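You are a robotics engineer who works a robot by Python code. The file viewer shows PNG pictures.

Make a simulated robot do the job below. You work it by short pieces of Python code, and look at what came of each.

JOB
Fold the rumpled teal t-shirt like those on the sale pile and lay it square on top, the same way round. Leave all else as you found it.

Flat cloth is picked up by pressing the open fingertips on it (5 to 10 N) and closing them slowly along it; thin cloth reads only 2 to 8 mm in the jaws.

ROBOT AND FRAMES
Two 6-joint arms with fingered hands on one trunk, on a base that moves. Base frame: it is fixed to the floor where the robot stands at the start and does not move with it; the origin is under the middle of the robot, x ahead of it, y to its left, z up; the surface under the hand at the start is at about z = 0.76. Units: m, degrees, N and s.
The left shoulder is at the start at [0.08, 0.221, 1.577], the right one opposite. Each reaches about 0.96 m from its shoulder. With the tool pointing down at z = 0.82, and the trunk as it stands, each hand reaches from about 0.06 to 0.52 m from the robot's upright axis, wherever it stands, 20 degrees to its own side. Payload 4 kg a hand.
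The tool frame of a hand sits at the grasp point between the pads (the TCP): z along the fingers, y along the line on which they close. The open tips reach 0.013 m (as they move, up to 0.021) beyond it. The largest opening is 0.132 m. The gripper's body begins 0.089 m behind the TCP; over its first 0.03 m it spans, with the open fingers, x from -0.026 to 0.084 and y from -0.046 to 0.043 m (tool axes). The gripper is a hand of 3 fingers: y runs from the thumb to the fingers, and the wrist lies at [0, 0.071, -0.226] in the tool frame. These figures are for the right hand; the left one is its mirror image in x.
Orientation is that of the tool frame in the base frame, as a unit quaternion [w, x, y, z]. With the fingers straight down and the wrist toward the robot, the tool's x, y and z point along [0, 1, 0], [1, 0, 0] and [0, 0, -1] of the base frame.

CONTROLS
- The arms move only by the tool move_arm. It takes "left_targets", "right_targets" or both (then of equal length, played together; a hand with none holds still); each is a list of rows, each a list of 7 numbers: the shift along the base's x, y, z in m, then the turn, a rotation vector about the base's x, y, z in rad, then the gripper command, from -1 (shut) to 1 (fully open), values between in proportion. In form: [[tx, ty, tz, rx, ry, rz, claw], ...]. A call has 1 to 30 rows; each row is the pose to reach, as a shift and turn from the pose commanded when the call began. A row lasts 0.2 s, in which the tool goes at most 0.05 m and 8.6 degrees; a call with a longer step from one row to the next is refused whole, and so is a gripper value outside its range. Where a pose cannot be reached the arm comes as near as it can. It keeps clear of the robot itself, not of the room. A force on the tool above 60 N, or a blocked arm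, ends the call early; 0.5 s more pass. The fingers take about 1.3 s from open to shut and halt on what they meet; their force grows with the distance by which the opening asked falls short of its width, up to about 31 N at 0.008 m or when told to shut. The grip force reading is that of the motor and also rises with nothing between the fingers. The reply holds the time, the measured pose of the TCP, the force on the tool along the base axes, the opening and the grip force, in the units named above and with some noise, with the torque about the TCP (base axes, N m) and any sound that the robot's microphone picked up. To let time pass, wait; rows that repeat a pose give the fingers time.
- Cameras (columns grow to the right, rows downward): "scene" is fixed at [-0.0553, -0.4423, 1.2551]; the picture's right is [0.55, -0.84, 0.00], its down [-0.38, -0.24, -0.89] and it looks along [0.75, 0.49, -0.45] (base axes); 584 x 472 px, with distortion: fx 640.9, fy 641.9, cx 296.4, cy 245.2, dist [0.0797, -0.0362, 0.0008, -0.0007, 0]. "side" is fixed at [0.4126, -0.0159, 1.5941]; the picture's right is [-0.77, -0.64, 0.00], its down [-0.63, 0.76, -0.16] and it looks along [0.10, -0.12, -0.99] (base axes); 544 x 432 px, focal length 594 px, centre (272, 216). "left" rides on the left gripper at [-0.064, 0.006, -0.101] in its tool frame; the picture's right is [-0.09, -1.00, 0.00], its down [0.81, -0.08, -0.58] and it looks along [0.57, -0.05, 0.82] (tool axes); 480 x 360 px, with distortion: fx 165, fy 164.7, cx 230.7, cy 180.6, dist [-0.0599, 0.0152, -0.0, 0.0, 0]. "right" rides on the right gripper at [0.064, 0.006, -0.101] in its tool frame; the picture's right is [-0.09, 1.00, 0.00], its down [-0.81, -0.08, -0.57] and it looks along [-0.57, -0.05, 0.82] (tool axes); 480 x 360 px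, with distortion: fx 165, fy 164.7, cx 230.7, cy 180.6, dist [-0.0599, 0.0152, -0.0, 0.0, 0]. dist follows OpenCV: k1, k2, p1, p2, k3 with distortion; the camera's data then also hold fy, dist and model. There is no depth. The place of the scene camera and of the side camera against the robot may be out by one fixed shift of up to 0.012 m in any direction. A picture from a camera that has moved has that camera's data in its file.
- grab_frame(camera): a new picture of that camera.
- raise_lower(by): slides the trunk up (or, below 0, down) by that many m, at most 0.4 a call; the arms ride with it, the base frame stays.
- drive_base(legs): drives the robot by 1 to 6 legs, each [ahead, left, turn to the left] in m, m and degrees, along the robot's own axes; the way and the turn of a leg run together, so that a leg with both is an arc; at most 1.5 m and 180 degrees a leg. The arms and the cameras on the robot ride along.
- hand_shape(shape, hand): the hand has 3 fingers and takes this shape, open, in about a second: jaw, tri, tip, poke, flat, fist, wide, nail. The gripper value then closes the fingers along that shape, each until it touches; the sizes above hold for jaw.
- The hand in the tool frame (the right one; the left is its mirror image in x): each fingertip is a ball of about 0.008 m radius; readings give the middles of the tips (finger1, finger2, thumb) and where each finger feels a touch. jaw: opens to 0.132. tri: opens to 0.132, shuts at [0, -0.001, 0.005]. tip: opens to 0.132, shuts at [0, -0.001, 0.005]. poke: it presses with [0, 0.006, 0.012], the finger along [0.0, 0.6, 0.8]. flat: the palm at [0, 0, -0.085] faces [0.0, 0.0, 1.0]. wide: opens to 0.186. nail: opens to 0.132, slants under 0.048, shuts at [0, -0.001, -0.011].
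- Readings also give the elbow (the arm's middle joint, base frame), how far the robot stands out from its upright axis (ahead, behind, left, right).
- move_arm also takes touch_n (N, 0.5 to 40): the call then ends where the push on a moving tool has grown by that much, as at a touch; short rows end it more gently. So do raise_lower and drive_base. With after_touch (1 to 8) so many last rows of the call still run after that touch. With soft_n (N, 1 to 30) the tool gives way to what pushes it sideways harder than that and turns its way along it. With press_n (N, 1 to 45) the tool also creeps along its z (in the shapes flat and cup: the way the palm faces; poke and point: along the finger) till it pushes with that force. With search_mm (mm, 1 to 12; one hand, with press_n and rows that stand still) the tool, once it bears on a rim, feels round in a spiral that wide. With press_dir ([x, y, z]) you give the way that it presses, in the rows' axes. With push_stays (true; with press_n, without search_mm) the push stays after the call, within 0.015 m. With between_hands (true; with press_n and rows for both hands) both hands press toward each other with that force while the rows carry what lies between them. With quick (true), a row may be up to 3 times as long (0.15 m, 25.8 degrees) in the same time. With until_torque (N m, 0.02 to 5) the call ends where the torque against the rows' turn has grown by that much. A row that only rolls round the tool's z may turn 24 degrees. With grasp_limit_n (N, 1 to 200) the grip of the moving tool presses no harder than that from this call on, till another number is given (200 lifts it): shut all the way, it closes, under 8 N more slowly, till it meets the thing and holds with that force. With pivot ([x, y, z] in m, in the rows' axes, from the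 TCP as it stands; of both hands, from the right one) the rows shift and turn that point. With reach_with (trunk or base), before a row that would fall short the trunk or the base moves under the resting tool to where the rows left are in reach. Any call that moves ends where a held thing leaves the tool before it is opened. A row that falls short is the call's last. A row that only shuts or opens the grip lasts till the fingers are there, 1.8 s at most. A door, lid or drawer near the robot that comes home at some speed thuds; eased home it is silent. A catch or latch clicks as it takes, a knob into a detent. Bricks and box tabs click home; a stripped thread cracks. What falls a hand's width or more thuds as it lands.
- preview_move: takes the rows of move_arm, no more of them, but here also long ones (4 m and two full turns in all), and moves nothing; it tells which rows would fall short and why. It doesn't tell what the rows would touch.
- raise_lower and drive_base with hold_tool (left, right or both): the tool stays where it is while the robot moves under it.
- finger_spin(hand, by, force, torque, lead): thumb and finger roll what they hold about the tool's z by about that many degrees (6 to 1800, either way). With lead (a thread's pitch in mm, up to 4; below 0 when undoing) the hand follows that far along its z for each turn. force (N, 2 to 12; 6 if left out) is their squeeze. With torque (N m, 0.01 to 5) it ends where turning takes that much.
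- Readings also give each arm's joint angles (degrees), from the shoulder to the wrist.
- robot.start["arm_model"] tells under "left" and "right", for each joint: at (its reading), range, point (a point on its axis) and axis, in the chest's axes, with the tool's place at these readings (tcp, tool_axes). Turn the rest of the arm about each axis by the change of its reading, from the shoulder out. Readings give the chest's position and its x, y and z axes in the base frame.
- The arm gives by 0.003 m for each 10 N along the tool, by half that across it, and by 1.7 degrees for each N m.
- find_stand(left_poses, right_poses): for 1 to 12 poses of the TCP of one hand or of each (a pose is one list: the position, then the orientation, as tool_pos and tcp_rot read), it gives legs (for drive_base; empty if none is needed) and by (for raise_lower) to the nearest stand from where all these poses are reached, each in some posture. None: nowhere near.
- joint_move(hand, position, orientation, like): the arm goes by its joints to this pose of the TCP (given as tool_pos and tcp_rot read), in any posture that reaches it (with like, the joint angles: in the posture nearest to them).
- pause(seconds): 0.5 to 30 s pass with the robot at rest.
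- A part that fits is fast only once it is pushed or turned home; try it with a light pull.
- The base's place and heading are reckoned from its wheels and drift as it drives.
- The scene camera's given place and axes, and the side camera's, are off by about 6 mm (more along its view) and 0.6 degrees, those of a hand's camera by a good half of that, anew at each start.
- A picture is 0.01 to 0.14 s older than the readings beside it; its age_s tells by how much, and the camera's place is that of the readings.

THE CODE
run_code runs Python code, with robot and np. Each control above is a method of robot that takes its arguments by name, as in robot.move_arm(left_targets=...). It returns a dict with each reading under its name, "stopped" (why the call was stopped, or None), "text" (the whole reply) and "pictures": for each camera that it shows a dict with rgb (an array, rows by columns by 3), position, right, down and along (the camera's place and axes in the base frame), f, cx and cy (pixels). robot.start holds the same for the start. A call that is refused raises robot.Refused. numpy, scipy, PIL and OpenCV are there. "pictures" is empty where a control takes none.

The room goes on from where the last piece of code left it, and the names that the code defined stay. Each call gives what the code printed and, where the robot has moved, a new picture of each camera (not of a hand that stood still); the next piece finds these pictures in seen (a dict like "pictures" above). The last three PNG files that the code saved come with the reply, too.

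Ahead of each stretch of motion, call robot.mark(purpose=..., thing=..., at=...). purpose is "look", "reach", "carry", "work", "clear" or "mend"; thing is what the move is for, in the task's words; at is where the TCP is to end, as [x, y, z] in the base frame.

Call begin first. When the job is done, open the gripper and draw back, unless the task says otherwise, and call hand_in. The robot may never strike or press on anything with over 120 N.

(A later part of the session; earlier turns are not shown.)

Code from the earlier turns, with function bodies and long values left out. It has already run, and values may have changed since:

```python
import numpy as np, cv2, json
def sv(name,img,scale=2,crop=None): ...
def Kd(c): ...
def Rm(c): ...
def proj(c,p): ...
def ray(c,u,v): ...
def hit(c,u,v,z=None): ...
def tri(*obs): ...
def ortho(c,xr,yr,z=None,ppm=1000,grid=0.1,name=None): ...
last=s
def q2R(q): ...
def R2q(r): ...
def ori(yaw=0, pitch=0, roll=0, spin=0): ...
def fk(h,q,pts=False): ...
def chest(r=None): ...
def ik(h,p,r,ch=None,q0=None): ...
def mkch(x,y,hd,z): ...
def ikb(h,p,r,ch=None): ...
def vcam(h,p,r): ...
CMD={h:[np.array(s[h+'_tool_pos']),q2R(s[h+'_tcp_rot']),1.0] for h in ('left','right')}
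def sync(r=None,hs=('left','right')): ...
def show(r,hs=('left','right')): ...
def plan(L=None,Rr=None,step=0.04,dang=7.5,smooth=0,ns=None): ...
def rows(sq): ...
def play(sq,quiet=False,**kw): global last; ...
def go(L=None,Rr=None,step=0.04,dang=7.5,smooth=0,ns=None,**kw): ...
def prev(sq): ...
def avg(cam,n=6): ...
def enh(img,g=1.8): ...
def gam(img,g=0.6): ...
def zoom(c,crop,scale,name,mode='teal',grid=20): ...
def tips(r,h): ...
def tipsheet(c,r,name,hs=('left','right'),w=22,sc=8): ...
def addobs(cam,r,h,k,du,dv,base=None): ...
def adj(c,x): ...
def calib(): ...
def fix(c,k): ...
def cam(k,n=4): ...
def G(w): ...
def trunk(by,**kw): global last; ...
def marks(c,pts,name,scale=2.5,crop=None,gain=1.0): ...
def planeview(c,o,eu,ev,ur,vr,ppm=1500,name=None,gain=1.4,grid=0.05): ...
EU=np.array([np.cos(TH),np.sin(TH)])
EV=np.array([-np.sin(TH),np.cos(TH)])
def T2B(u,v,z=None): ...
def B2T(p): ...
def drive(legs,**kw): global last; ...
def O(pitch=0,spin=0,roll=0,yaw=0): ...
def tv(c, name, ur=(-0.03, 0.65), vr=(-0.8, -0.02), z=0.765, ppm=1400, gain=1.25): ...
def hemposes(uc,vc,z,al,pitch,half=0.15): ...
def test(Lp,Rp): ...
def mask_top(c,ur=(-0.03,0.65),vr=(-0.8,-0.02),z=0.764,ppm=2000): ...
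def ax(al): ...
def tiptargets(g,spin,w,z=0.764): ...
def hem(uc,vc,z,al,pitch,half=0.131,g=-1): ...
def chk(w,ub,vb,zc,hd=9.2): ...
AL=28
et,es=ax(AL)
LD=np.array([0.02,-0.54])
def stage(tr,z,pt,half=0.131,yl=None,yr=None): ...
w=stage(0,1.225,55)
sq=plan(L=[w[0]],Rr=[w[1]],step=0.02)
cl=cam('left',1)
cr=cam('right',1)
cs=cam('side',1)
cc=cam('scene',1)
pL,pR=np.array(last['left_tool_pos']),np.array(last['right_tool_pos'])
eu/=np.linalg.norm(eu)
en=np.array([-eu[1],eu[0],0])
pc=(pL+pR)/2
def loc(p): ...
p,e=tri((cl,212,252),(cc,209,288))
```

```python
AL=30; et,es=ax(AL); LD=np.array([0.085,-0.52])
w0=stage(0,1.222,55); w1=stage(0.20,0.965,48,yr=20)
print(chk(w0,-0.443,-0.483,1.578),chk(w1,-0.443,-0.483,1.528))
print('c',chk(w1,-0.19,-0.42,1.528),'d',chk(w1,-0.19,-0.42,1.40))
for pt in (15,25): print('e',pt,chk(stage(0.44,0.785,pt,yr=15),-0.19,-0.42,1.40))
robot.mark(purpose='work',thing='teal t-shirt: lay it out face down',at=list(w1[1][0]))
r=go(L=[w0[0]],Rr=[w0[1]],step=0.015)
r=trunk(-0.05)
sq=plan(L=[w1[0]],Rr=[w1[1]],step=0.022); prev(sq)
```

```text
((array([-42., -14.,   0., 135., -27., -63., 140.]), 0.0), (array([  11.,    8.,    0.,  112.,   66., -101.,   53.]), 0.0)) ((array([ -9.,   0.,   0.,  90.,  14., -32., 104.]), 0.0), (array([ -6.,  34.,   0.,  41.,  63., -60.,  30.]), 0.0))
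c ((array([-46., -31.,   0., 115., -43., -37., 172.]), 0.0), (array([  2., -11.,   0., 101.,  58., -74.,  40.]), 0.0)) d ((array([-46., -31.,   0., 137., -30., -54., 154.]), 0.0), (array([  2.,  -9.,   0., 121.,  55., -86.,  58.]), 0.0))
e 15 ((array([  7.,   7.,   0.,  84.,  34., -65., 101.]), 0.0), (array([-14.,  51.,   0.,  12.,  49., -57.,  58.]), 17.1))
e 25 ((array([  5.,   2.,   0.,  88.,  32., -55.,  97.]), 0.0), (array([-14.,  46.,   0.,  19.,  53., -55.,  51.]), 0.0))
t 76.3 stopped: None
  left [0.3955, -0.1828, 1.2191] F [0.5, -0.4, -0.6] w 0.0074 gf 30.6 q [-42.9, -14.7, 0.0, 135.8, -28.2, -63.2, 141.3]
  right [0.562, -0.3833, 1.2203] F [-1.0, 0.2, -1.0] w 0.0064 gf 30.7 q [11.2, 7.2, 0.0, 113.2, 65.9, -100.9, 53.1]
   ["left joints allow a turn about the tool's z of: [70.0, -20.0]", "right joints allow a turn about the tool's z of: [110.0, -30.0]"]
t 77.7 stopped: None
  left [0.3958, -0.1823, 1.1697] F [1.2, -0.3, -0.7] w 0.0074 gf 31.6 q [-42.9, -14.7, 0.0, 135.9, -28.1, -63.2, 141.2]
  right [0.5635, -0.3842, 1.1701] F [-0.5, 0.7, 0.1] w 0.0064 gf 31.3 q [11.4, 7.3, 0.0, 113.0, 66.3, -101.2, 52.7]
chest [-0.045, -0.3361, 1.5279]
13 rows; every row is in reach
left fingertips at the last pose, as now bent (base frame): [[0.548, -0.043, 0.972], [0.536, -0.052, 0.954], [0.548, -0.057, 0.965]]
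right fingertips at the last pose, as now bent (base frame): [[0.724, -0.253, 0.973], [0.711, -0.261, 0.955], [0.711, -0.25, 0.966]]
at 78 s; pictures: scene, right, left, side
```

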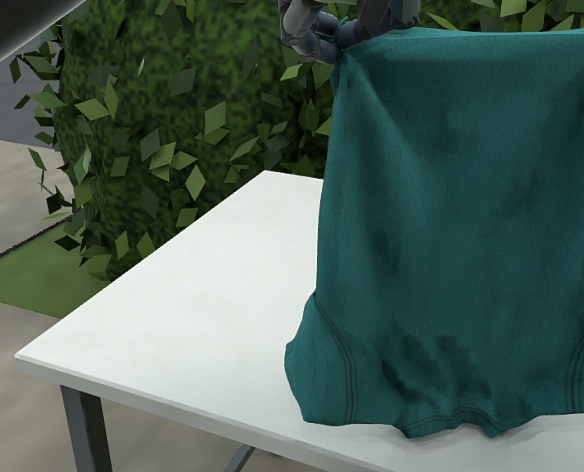

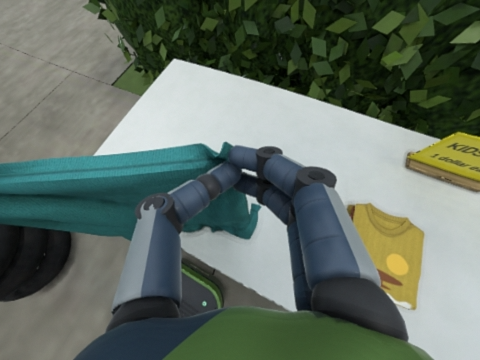

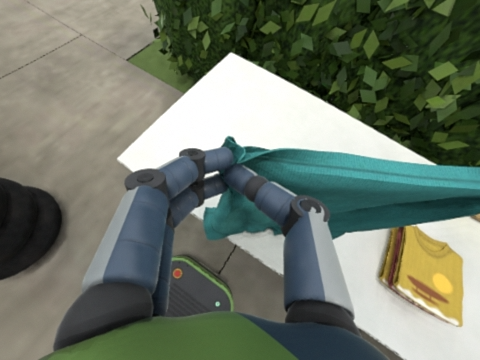

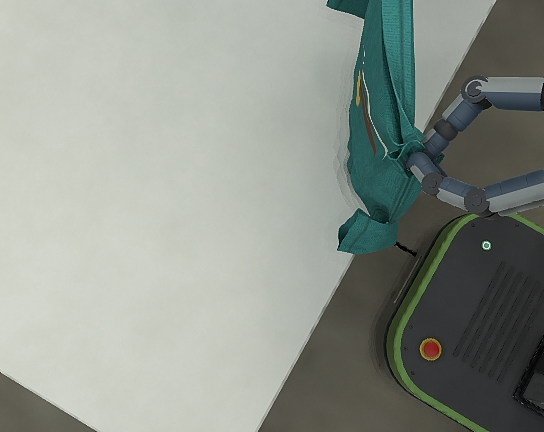

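```python
wa=stage(0.07,1.15,55,yr=27); w1=stage(0.215,0.97,50,yr=20)
sq=plan(L=[wa[0],w1[0]],Rr=[wa[1],w1[1]],step=0.02,smooth=1); prev(sq)
r=play(sq)
cs=cam('side'); cc=cam('scene',2); tv(cs,'a.png',ur=(-0.05,0.5),vr=(-0.8,-0.1),ppm=1600); zoom(cc,(250,180,584,472),3.5,'b.png')
```

```text
16 rows; every row is in reach
left fingertips at the last pose, as now bent (base frame): [[0.559, -0.033, 0.978], [0.548, -0.043, 0.959], [0.559, -0.048, 0.97]]
right fingertips at the last pose, as now bent (base frame): [[0.736, -0.244, 0.978], [0.723, -0.251, 0.959], [0.722, -0.241, 0.971]]
t 83.7 stopped: None
  left [0.5563, -0.0425, 0.9712] F [0.4, 0.3, -0.3] w 0.0074 gf 31.1 q [-8.5, -0.1, 0.0, 90.2, 13.8, -30.4, 102.0]
  right [0.7262, -0.2441, 0.9708] F [-0.8, -0.7, 0.1] w 0.0064 gf 31.6 q [-6.3, 34.2, 0.0, 41.3, 64.1, -58.6, 28.5]
   ["left joints allow a turn about the tool's z of: [310.0, -20.0]", "right joints allow a turn about the tool's z of: [90.0, -240.0]"]
at 84 s; pictures: scene, right, left, side, a.png, b.png
```

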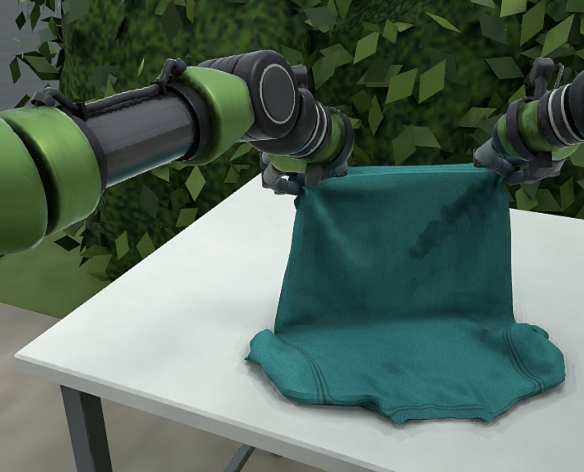

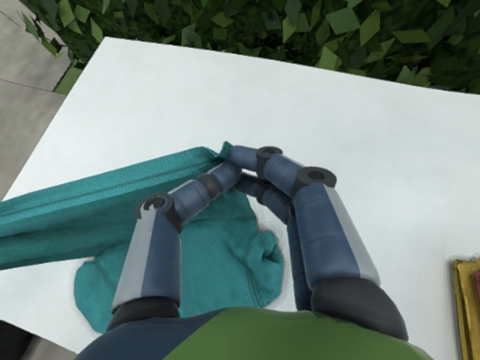

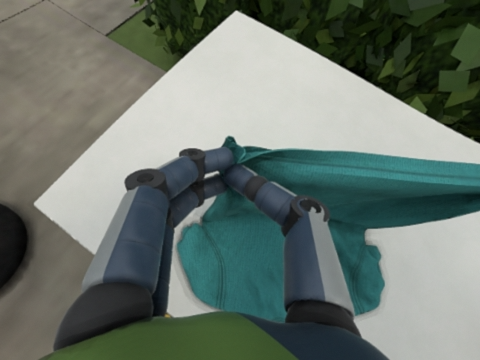

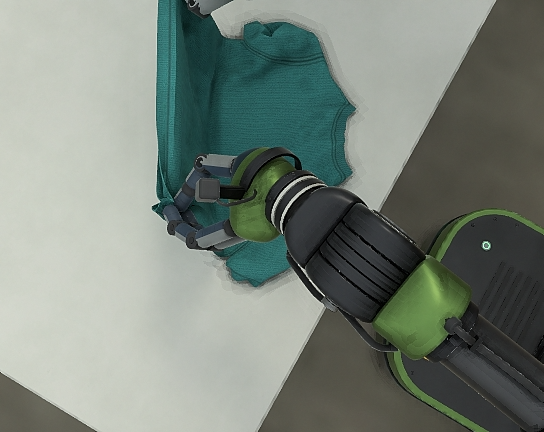

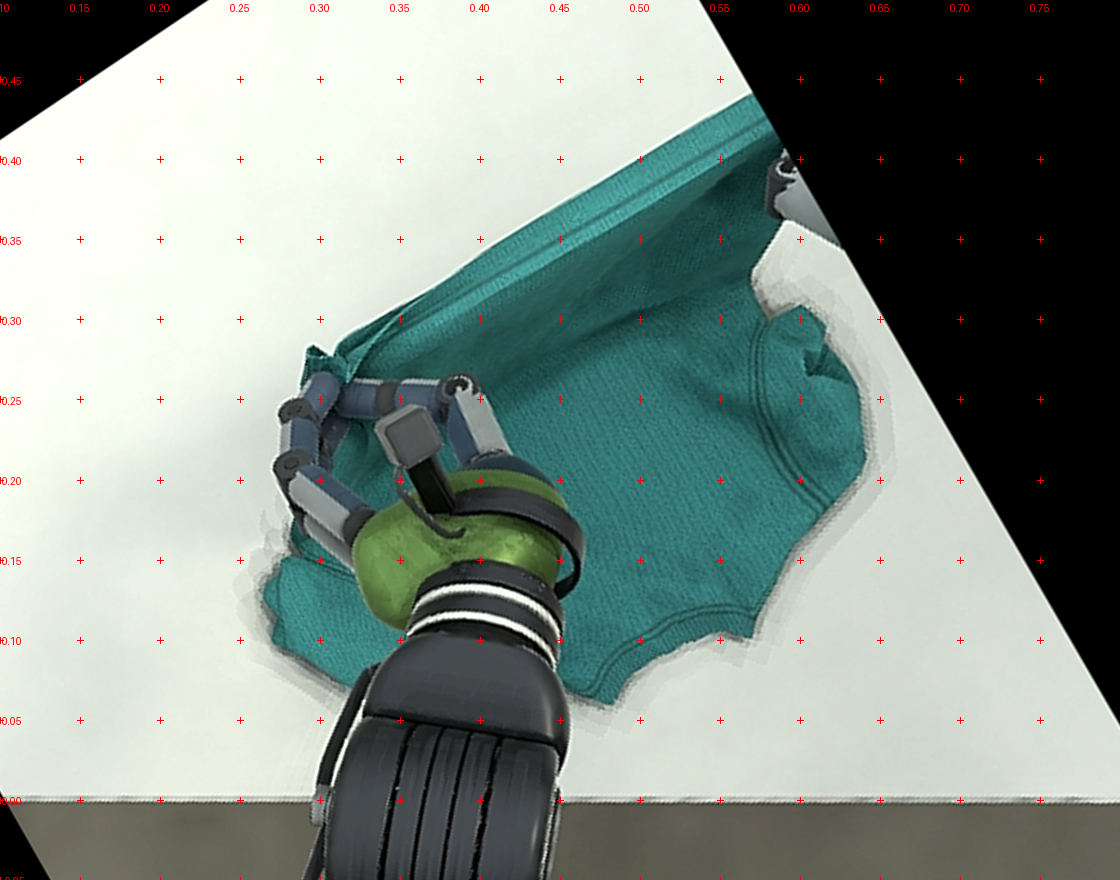

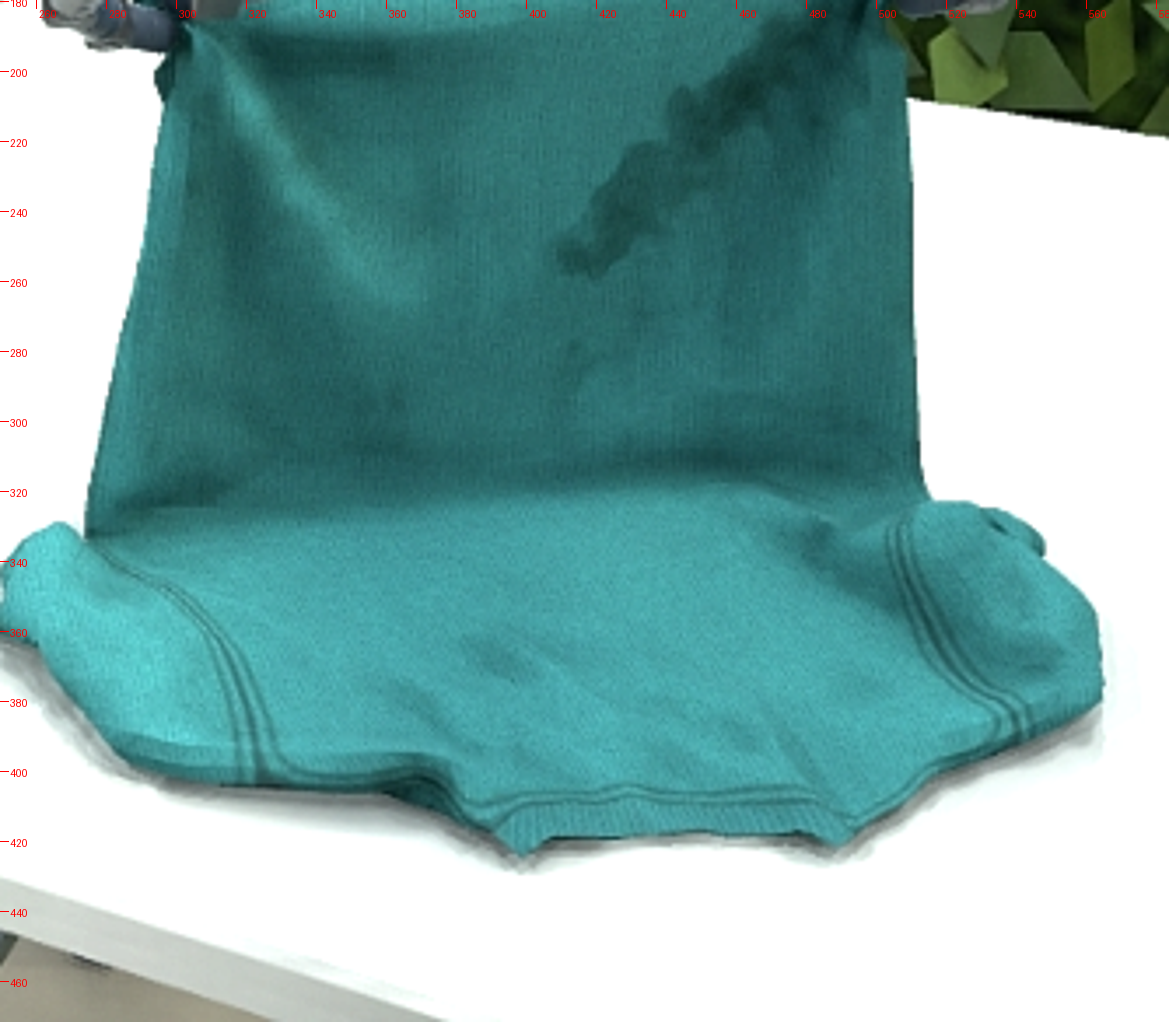

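```python
wn=((CMD['left'][0],CMD['left'][1]),(CMD['right'][0],CMD['right'][1]))
for ub,vb in ((-0.443,-0.483),(-0.32,-0.455),(-0.2,-0.425)): print(chk(wn,ub,vb,1.40))
robot.mark(purpose='work',thing='teal t-shirt: lay it out face down',at=list(CMD['right'][0]))
r=trunk(-0.128,hold_tool='both')
if not r['stopped']: r=drive([[0.243,0.061,0]],hold_tool='both')
print(CMD)
we=stage(0.43,0.783,22,half=0.129,yr=18); wm=stage(0.385,0.805,28,yr=18)
sq=plan(L=[wm[0],we[0]],Rr=[wm[1],we[1]],step=0.02,smooth=1); prev(sq)
```

```text
((array([ -8.,   3.,   0., 108.,  10., -51., 108.]), 0.0), (array([ -6.,  31.,   0.,  67.,  55., -71.,  51.]), 0.0))
((array([-18., -14.,   0., 125.,  -1., -51., 120.]), 0.0), (array([ -4.,  11.,   0.,  98.,  53., -79.,  58.]), 0.0))
((array([-39., -30.,   0., 136., -26., -51., 147.]), 0.0), (array([  0.,  -7.,   0., 118.,  55., -83.,  58.]), 0.0))
t 86.3 stopped: None
  left [0.5553, -0.0437, 0.9707] F [-0.6, -0.9, 0.1] w 0.0074 gf 30.5 q [-8.5, 1.4, 0.0, 109.7, 8.9, -51.0, 108.4]
  right [0.7263, -0.244, 0.9711] F [0.4, 0.3, -0.7] w 0.0064 gf 31.1 q [-6.2, 29.9, 0.0, 69.9, 54.1, -71.4, 51.5]
chest [-0.0443, -0.3365, 1.4025]
t 91.9 stopped: None
  left [0.5509, -0.0427, 0.9701] F [0.6, -1.3, -0.6] w 0.0074 gf 31.0 q [-41.1, -31.2, 0.0, 136.2, -28.1, -50.5, 149.4]
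  right [0.7211, -0.2452, 0.9699] F [-1.7, 0.2, 0.0] w 0.0064 gf 30.9 q [0.0, -7.8, 0.0, 119.2, 54.5, -83.1, 57.6]
base [0.1783, -0.2358, 9.4] T [-0.201 -0.422] chest [0.1774, -0.2382, 1.4027]
{'left': [array([ 0.5509, -0.0427,  0.9701]), Rotation.from_matrix(array([[-0.49222492, -0.64373244,  0.58593786],
                            [-0.40811408,  0.76522765,  0.49786498],
                            [-0.76886769,  0.00593206, -0.63938039]])), -1.0], 'right': [array([ 0.7211, -0.2452,  0.9699]), Rotation.from_matrix(array([[ 0.557675  ,  0.49796653,  0.66409933],
                            [ 0.32175634, -0.86719453,  0.38006118],
                            [ 0.76516106,  0.00172755, -0.6438366 ]])), -1.0]}
16 rows; right hand would fall short: row 16 (row 16: the arm is stretched; short by 0.007 m and 1.0 degrees; the last pose is in reach with the trunk moved by -0.15 m; with reach_with the robot looks for a place from which the rows are in reach)
left fingertips at the last pose, as now bent (base frame): [[0.728, 0.105, 0.785], [0.711, 0.091, 0.775], [0.726, 0.089, 0.782]]
right fingertips at the last pose, as now bent (base frame): [[0.902, -0.104, 0.786], [0.883, -0.114, 0.776], [0.887, -0.101, 0.784]]
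at 92 s; pictures: scene, right, left, side
```

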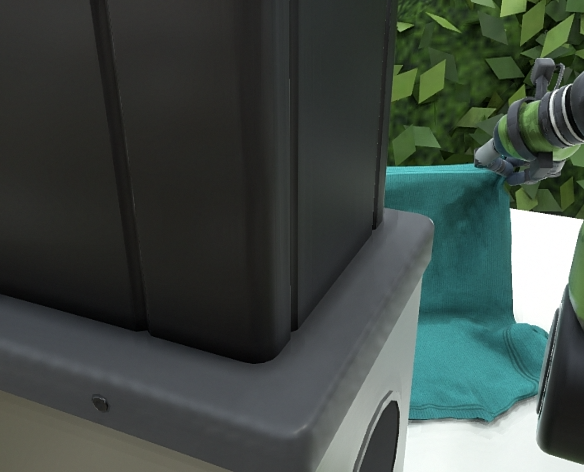

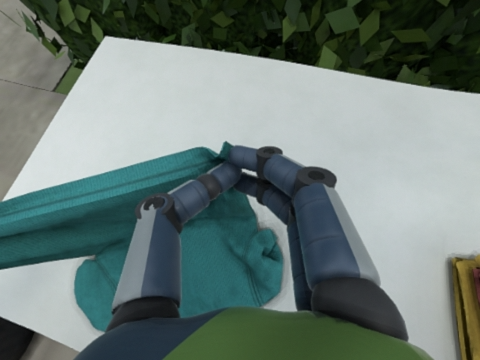

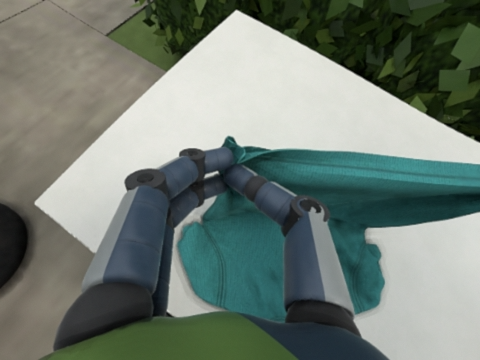

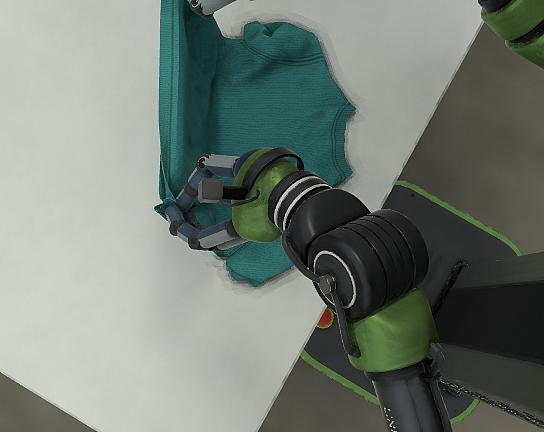

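```python
weL=stage(0.418,0.783,10,half=0.128)[0]; weR=stage(0.418,0.785,30,half=0.128,yr=18)[1]
wmL=stage(0.38,0.805,18)[0]; wmR=stage(0.38,0.805,33,yr=18)[1]
sq=plan(L=[wmL,weL],Rr=[wmR,weR],step=0.02,smooth=1); prev(sq)
robot.mark(purpose='work',thing='teal t-shirt: lay it out face down',at=list(weR[0]))
r=play(sq)
cs=cam('side'); cl=cam('left'); cr=cam('right')
tv(cs,'a.png',ur=(-0.03,0.6),vr=(-0.75,-0.1),ppm=1700)
marks(cl,[],'b.png',gain=1.3); marks(cr,[],'c.png',gain=1.3)
```

```text
15 rows; every row is in reach
left fingertips at the last pose, as now bent (base frame): [[0.72, 0.096, 0.782], [0.702, 0.081, 0.777], [0.718, 0.08, 0.782]]
right fingertips at the last pose, as now bent (base frame): [[0.892, -0.111, 0.789], [0.874, -0.12, 0.777], [0.877, -0.108, 0.786]]
t 95.5 stopped: None
  left [0.7131, 0.0823, 0.7814] F [0.9, -0.1, 0.6] w 0.0073 gf 30.9 q [6.8, 7.9, 0.0, 83.1, 35.0, -68.0, 104.1]
  right [0.8797, -0.113, 0.785] F [-0.9, -0.6, 0.4] w 0.0064 gf 30.8 q [-13.5, 35.0, 0.0, 38.2, 51.0, -59.9, 51.7]
   ["left joints allow a turn about the tool's z of: [100.0, -50.0]", "right joints allow a turn about the tool's z of: [70.0, -40.0]"]
at 96 s; pictures: scene, right, left, side, a.png, b.png, c.png
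```

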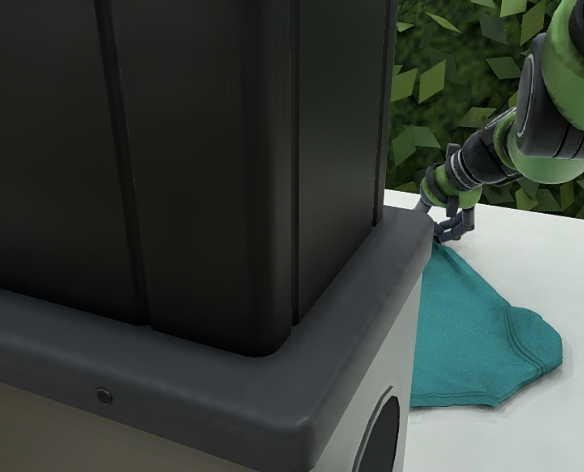

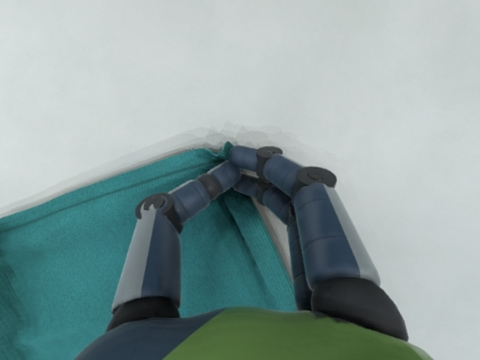

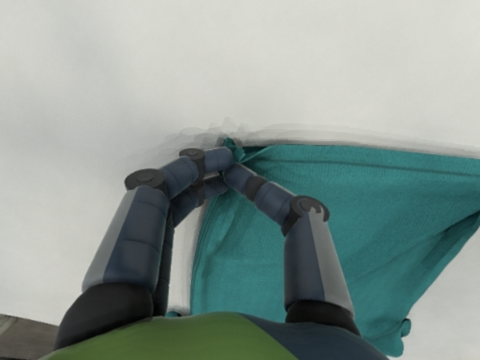

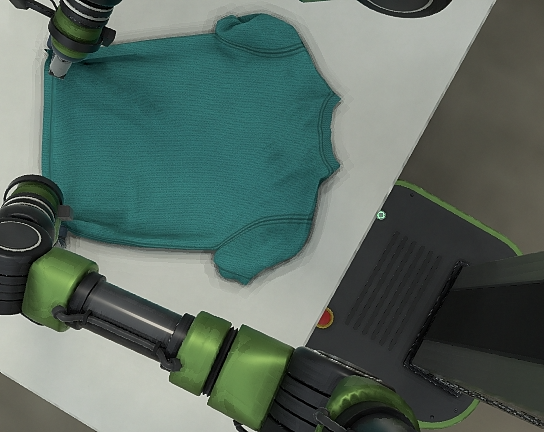

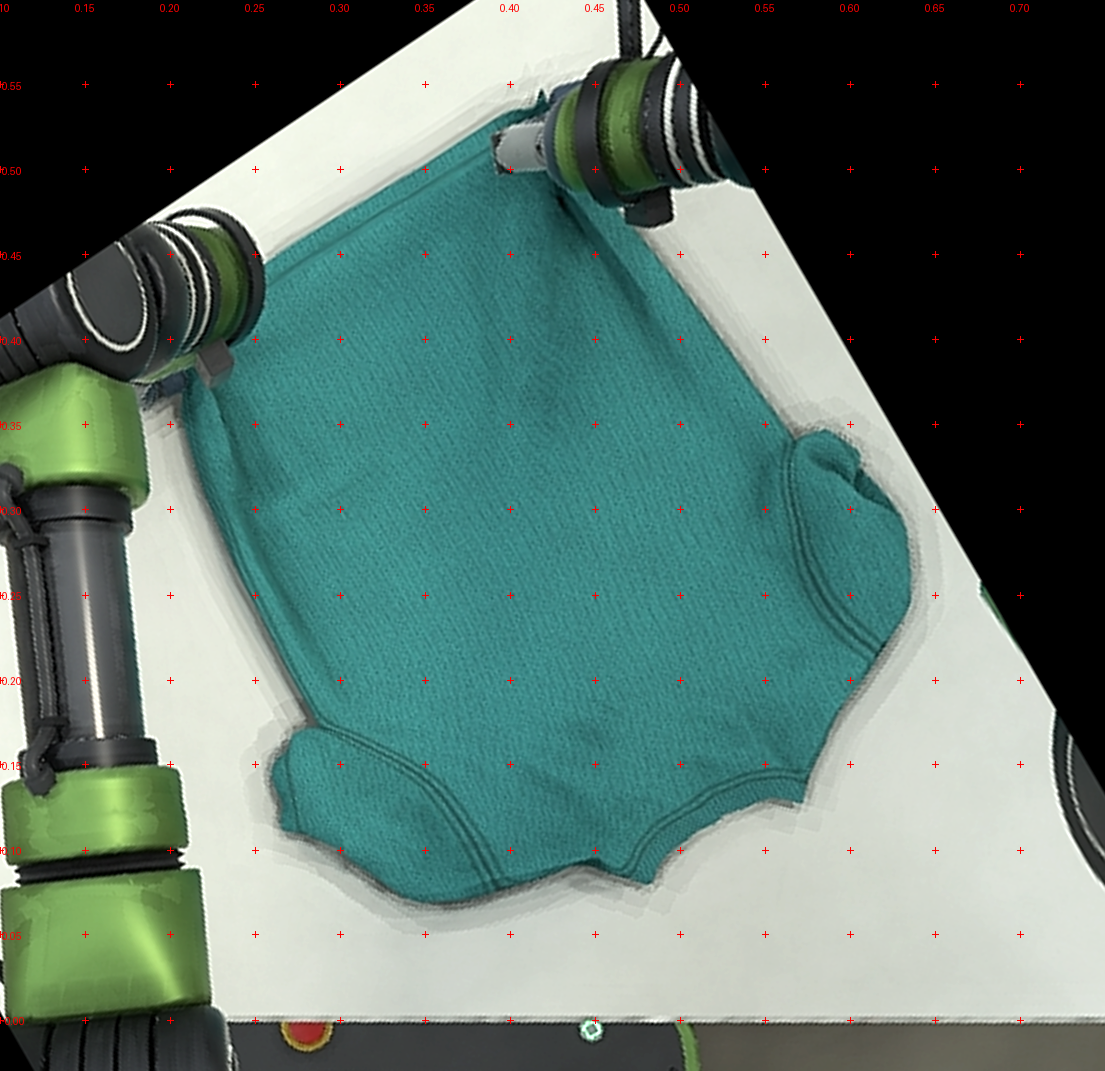

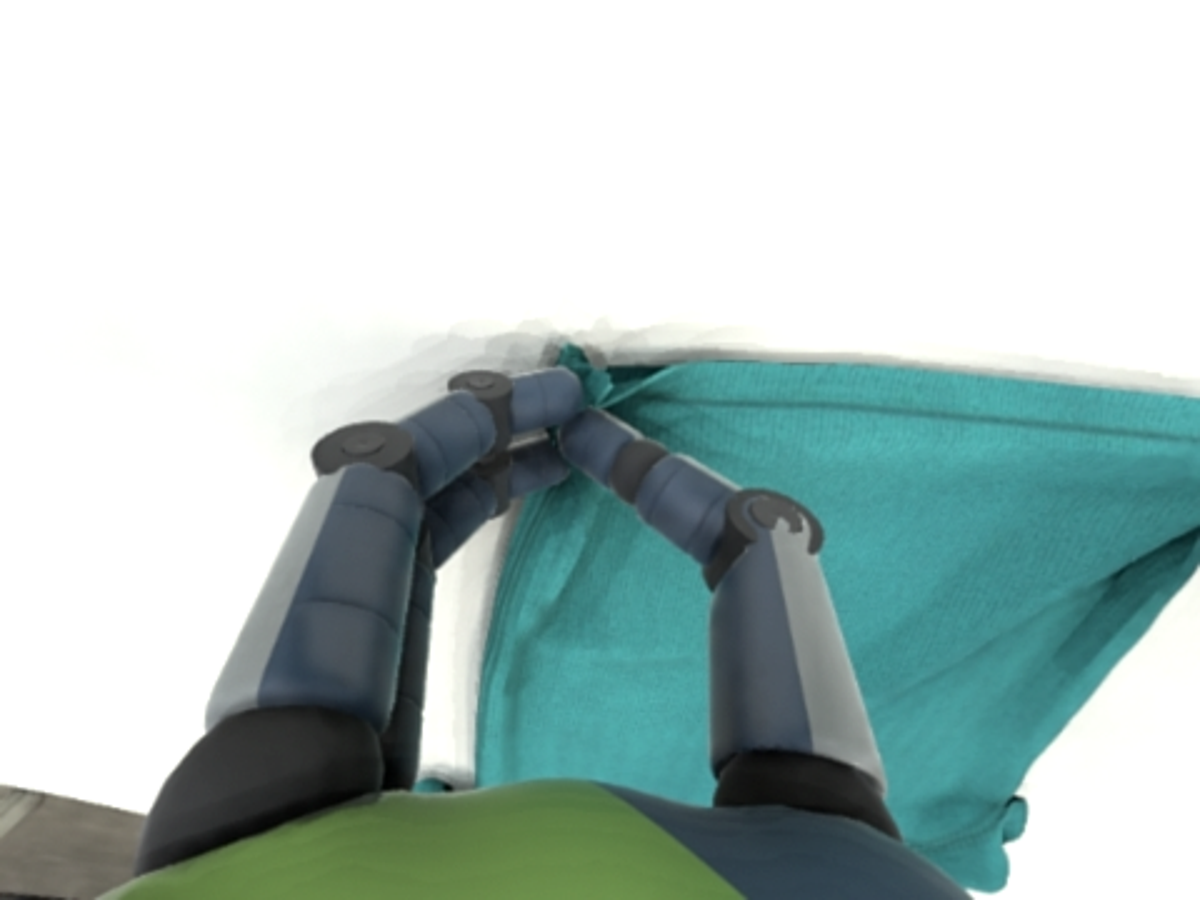

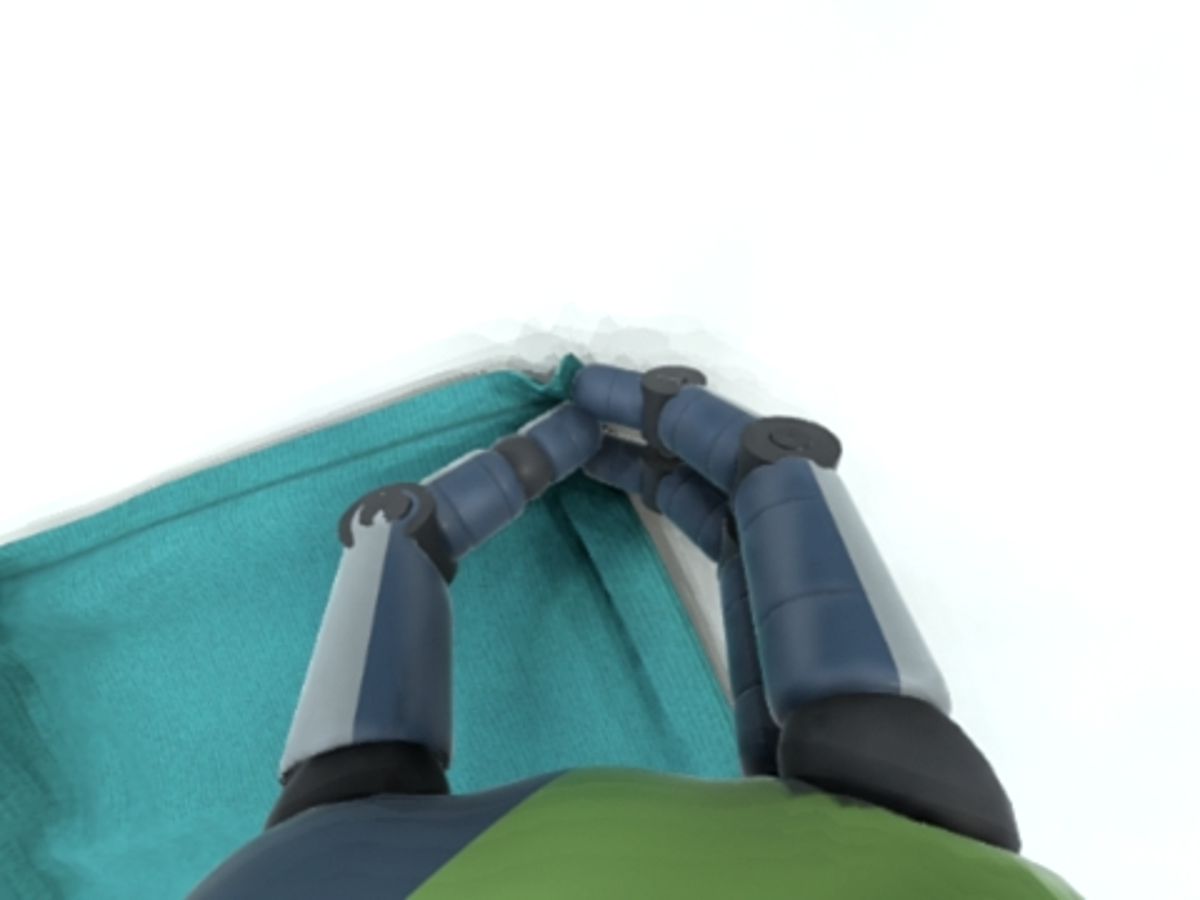

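```python
cn,poly=mask_top(cs)
S0=np.array([0.1035,-0.528]); SA=30.0; et,es=ax(SA)
def S(s_,t_,z=None):
    p=S0+s_*es+t_*et
    return p if z is None else T2B(p[0],p[1],z)
def toS(p):
    d=(B2T(p) if len(p)==3 else np.array(p))-S0; return np.array([d@es,d@et])
def sview(c,name,sr=(-0.28,0.28),tr=(-0.05,0.48),z=0.765,ppm=2000,gain=1.35):
    e1=np.r_[es[0]*EU+es[1]*EV,0]; e2=np.r_[et[0]*EU+et[1]*EV,0]
    return planeview(c,S(0,0,z),e1,e2,sr,tr,ppm=ppm,name=name,gain=gain)
sview(cs,'a.png')
def SO(spin,lean=0,pitch=0):
    # in shirt axes: spin -90 puts the fingers at +s; lean>0 puts the wrist toward +s; pitch>0 puts the wrist toward the collar
    return ori(yaw=10+SA,pitch=pitch,roll=lean,spin=spin)
print(SO(-90,30).apply([0,0,1]), es[0]*EU+es[1]*EV)
print(toS(last['left_tool_pos']),toS(last['right_tool_pos']))
for sp in (-90,-110,-130,-180):
    print(sp,[ikb('right',S(s_,0.135,z),SO(sp,ln,pt)) for s_,z,ln,pt in ((-0.19,0.773,0,0),(-0.09,0.86,10,10),(0.01,0.785,25,15))])
print([ik('left',S(s_,0.418,z),SO(90,ln,10)) for s_,z,ln in ((-0.128,0.783,0),(-0.09,0.81,20),(-0.06,0.79,40))])
```

```text
[-0.3213938   0.38302222 -0.8660254 ] [ 0.64278761 -0.76604444]
[-0.14375012  0.40322328] [0.11294678 0.40530987]
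-90 [(array([-46.,   4.,   0.,  86.,  39., -81., 102.]), 0.0), (array([-25.,  -3.,   0., 106.,  51., -96.,  89.]), 0.0), (array([  -3.,    3.,    0.,   80.,   63., -106.,   58.]), 0.0)]
-110 [(array([-47.,   1.,   0.,  90.,  34., -69., 120.]), 0.0), (array([-26.,  -7.,   0., 109.,  50., -83., 104.]), 0.0), (array([ -2.,  -0.,   0.,  83.,  68., -95.,  74.]), 0.0)]
-130 [(array([-50.,  -2.,   0.,  93.,  23., -58., 143.]), 0.0), (array([-28., -10.,   0., 112.,  44., -69., 122.]), 0.0), (array([ -2.,  -4.,   0.,  87.,  69., -83.,  89.]), 0.0)]
-180 [(array([ -59.,   -2.,    0.,   93.,  -21.,  -57., -145.]), 0.0), (array([ -38.,  -14.,    0.,  116.,    3.,  -51., -171.]), 0.0), (array([ -7., -12.,   0.,  97.,  54., -50., 140.]), 0.0)]
[(array([  5.,  12.,   0.,  78.,  35., -67., 104.]), 0.0), (array([ -7.,  22.,   0.,  70.,  10., -72., 124.]), 0.0), (array([-15.,  43.,   0.,  28.,  -8., -64., 139.]), 0.0)]
at 96 s; pictures: a.png
```

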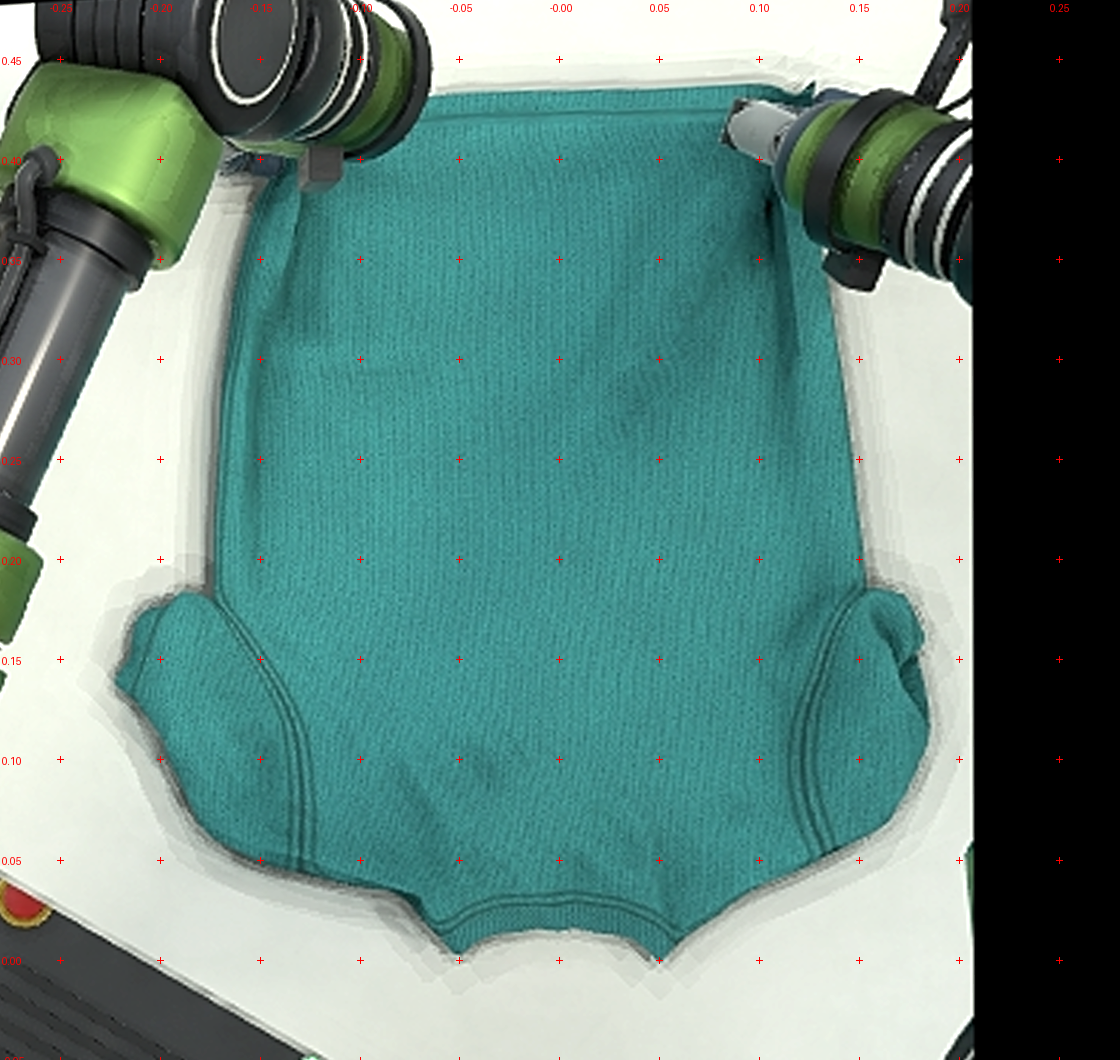

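```python
SA=32.3; et,es=ax(SA); S0=np.array([0.1035,-0.528])-0.001*es
print(toS(last['left_tool_pos']),toS(last['right_tool_pos']))
sR=toS(last['right_tool_pos'])
Rw=[(S(sR[0]+0.008,sR[1],0.782),None,G(0.032)),(S(sR[0]+0.005,sR[1]-0.02,0.84),O(25,-90,yaw=18),G(0.034)),(S(0.0,0.24,0.885),SO(-100,0,10),G(0.034)),(S(-0.18,0.135,0.85),SO(-105),G(0.034))]
sq=plan(Rr=Rw,step=0.035,ns=[4,2,0,0]); 
Sq=sq['right']
for _ in range(2): Sq=Sq[:5]+[((Sq[k-1][0]+2*Sq[k][0]+Sq[k+1][0])/4,Sq[k][1],Sq[k][2]) for k in range(5,len(Sq)-1)]+[Sq[-1]]
sq['right']=Sq
prev(sq)
```

```text
[-0.12645224  0.40866739] [0.1301216  0.40045059]
19 rows; every row is in reach
right fingertips at the last pose, as now bent (base frame): [[0.488, -0.061, 0.848], [0.467, -0.072, 0.847], [0.474, -0.06, 0.851]]
at 96 s; pictures: scene, side
```

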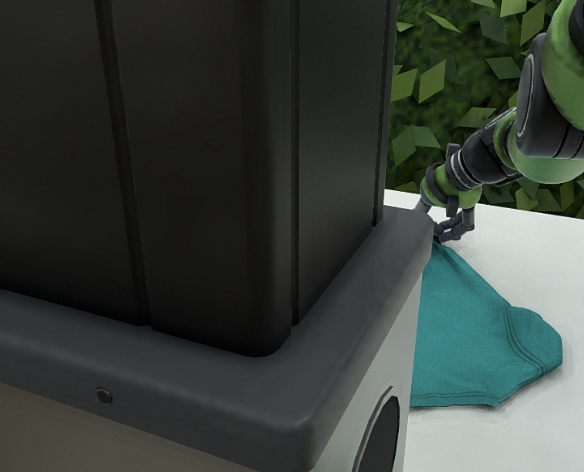

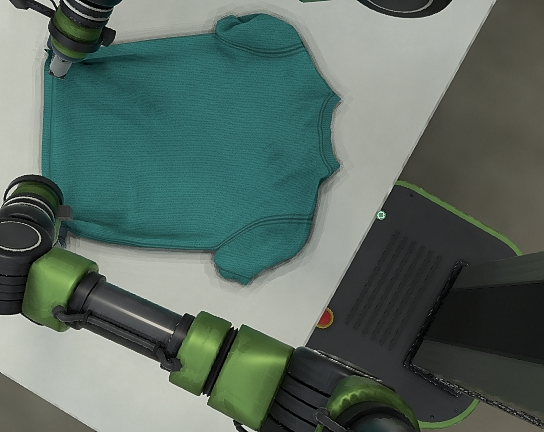

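```python
robot.mark(purpose='reach',thing='teal t-shirt left sleeve',at=list(S(-0.185,0.135,0.776)))
r=play(sq)
cs=cam('side'); cl=cam('left'); cr=cam('right')
sview(cs,'a.png'); sview(cr,'b.png',sr=(-0.3,-0.02),tr=(0.0,0.28),z=0.77,ppm=3500); marks(cr,[],'c.png',gain=1.3)
```

```text
t 100.5 stopped: None
  right [0.4742, -0.0593, 0.8508] F [-0.2, -0.1, 0.6] w 0.0326 gf 0.1 q [-46.9, 0.9, 0.0, 103.6, 34.4, -83.8, 121.4]
   ["right joints allow a turn about the tool's z of: [40.0, -50.0]"]
at 101 s; pictures: scene, right, side, a.png, b.png, c.png
```

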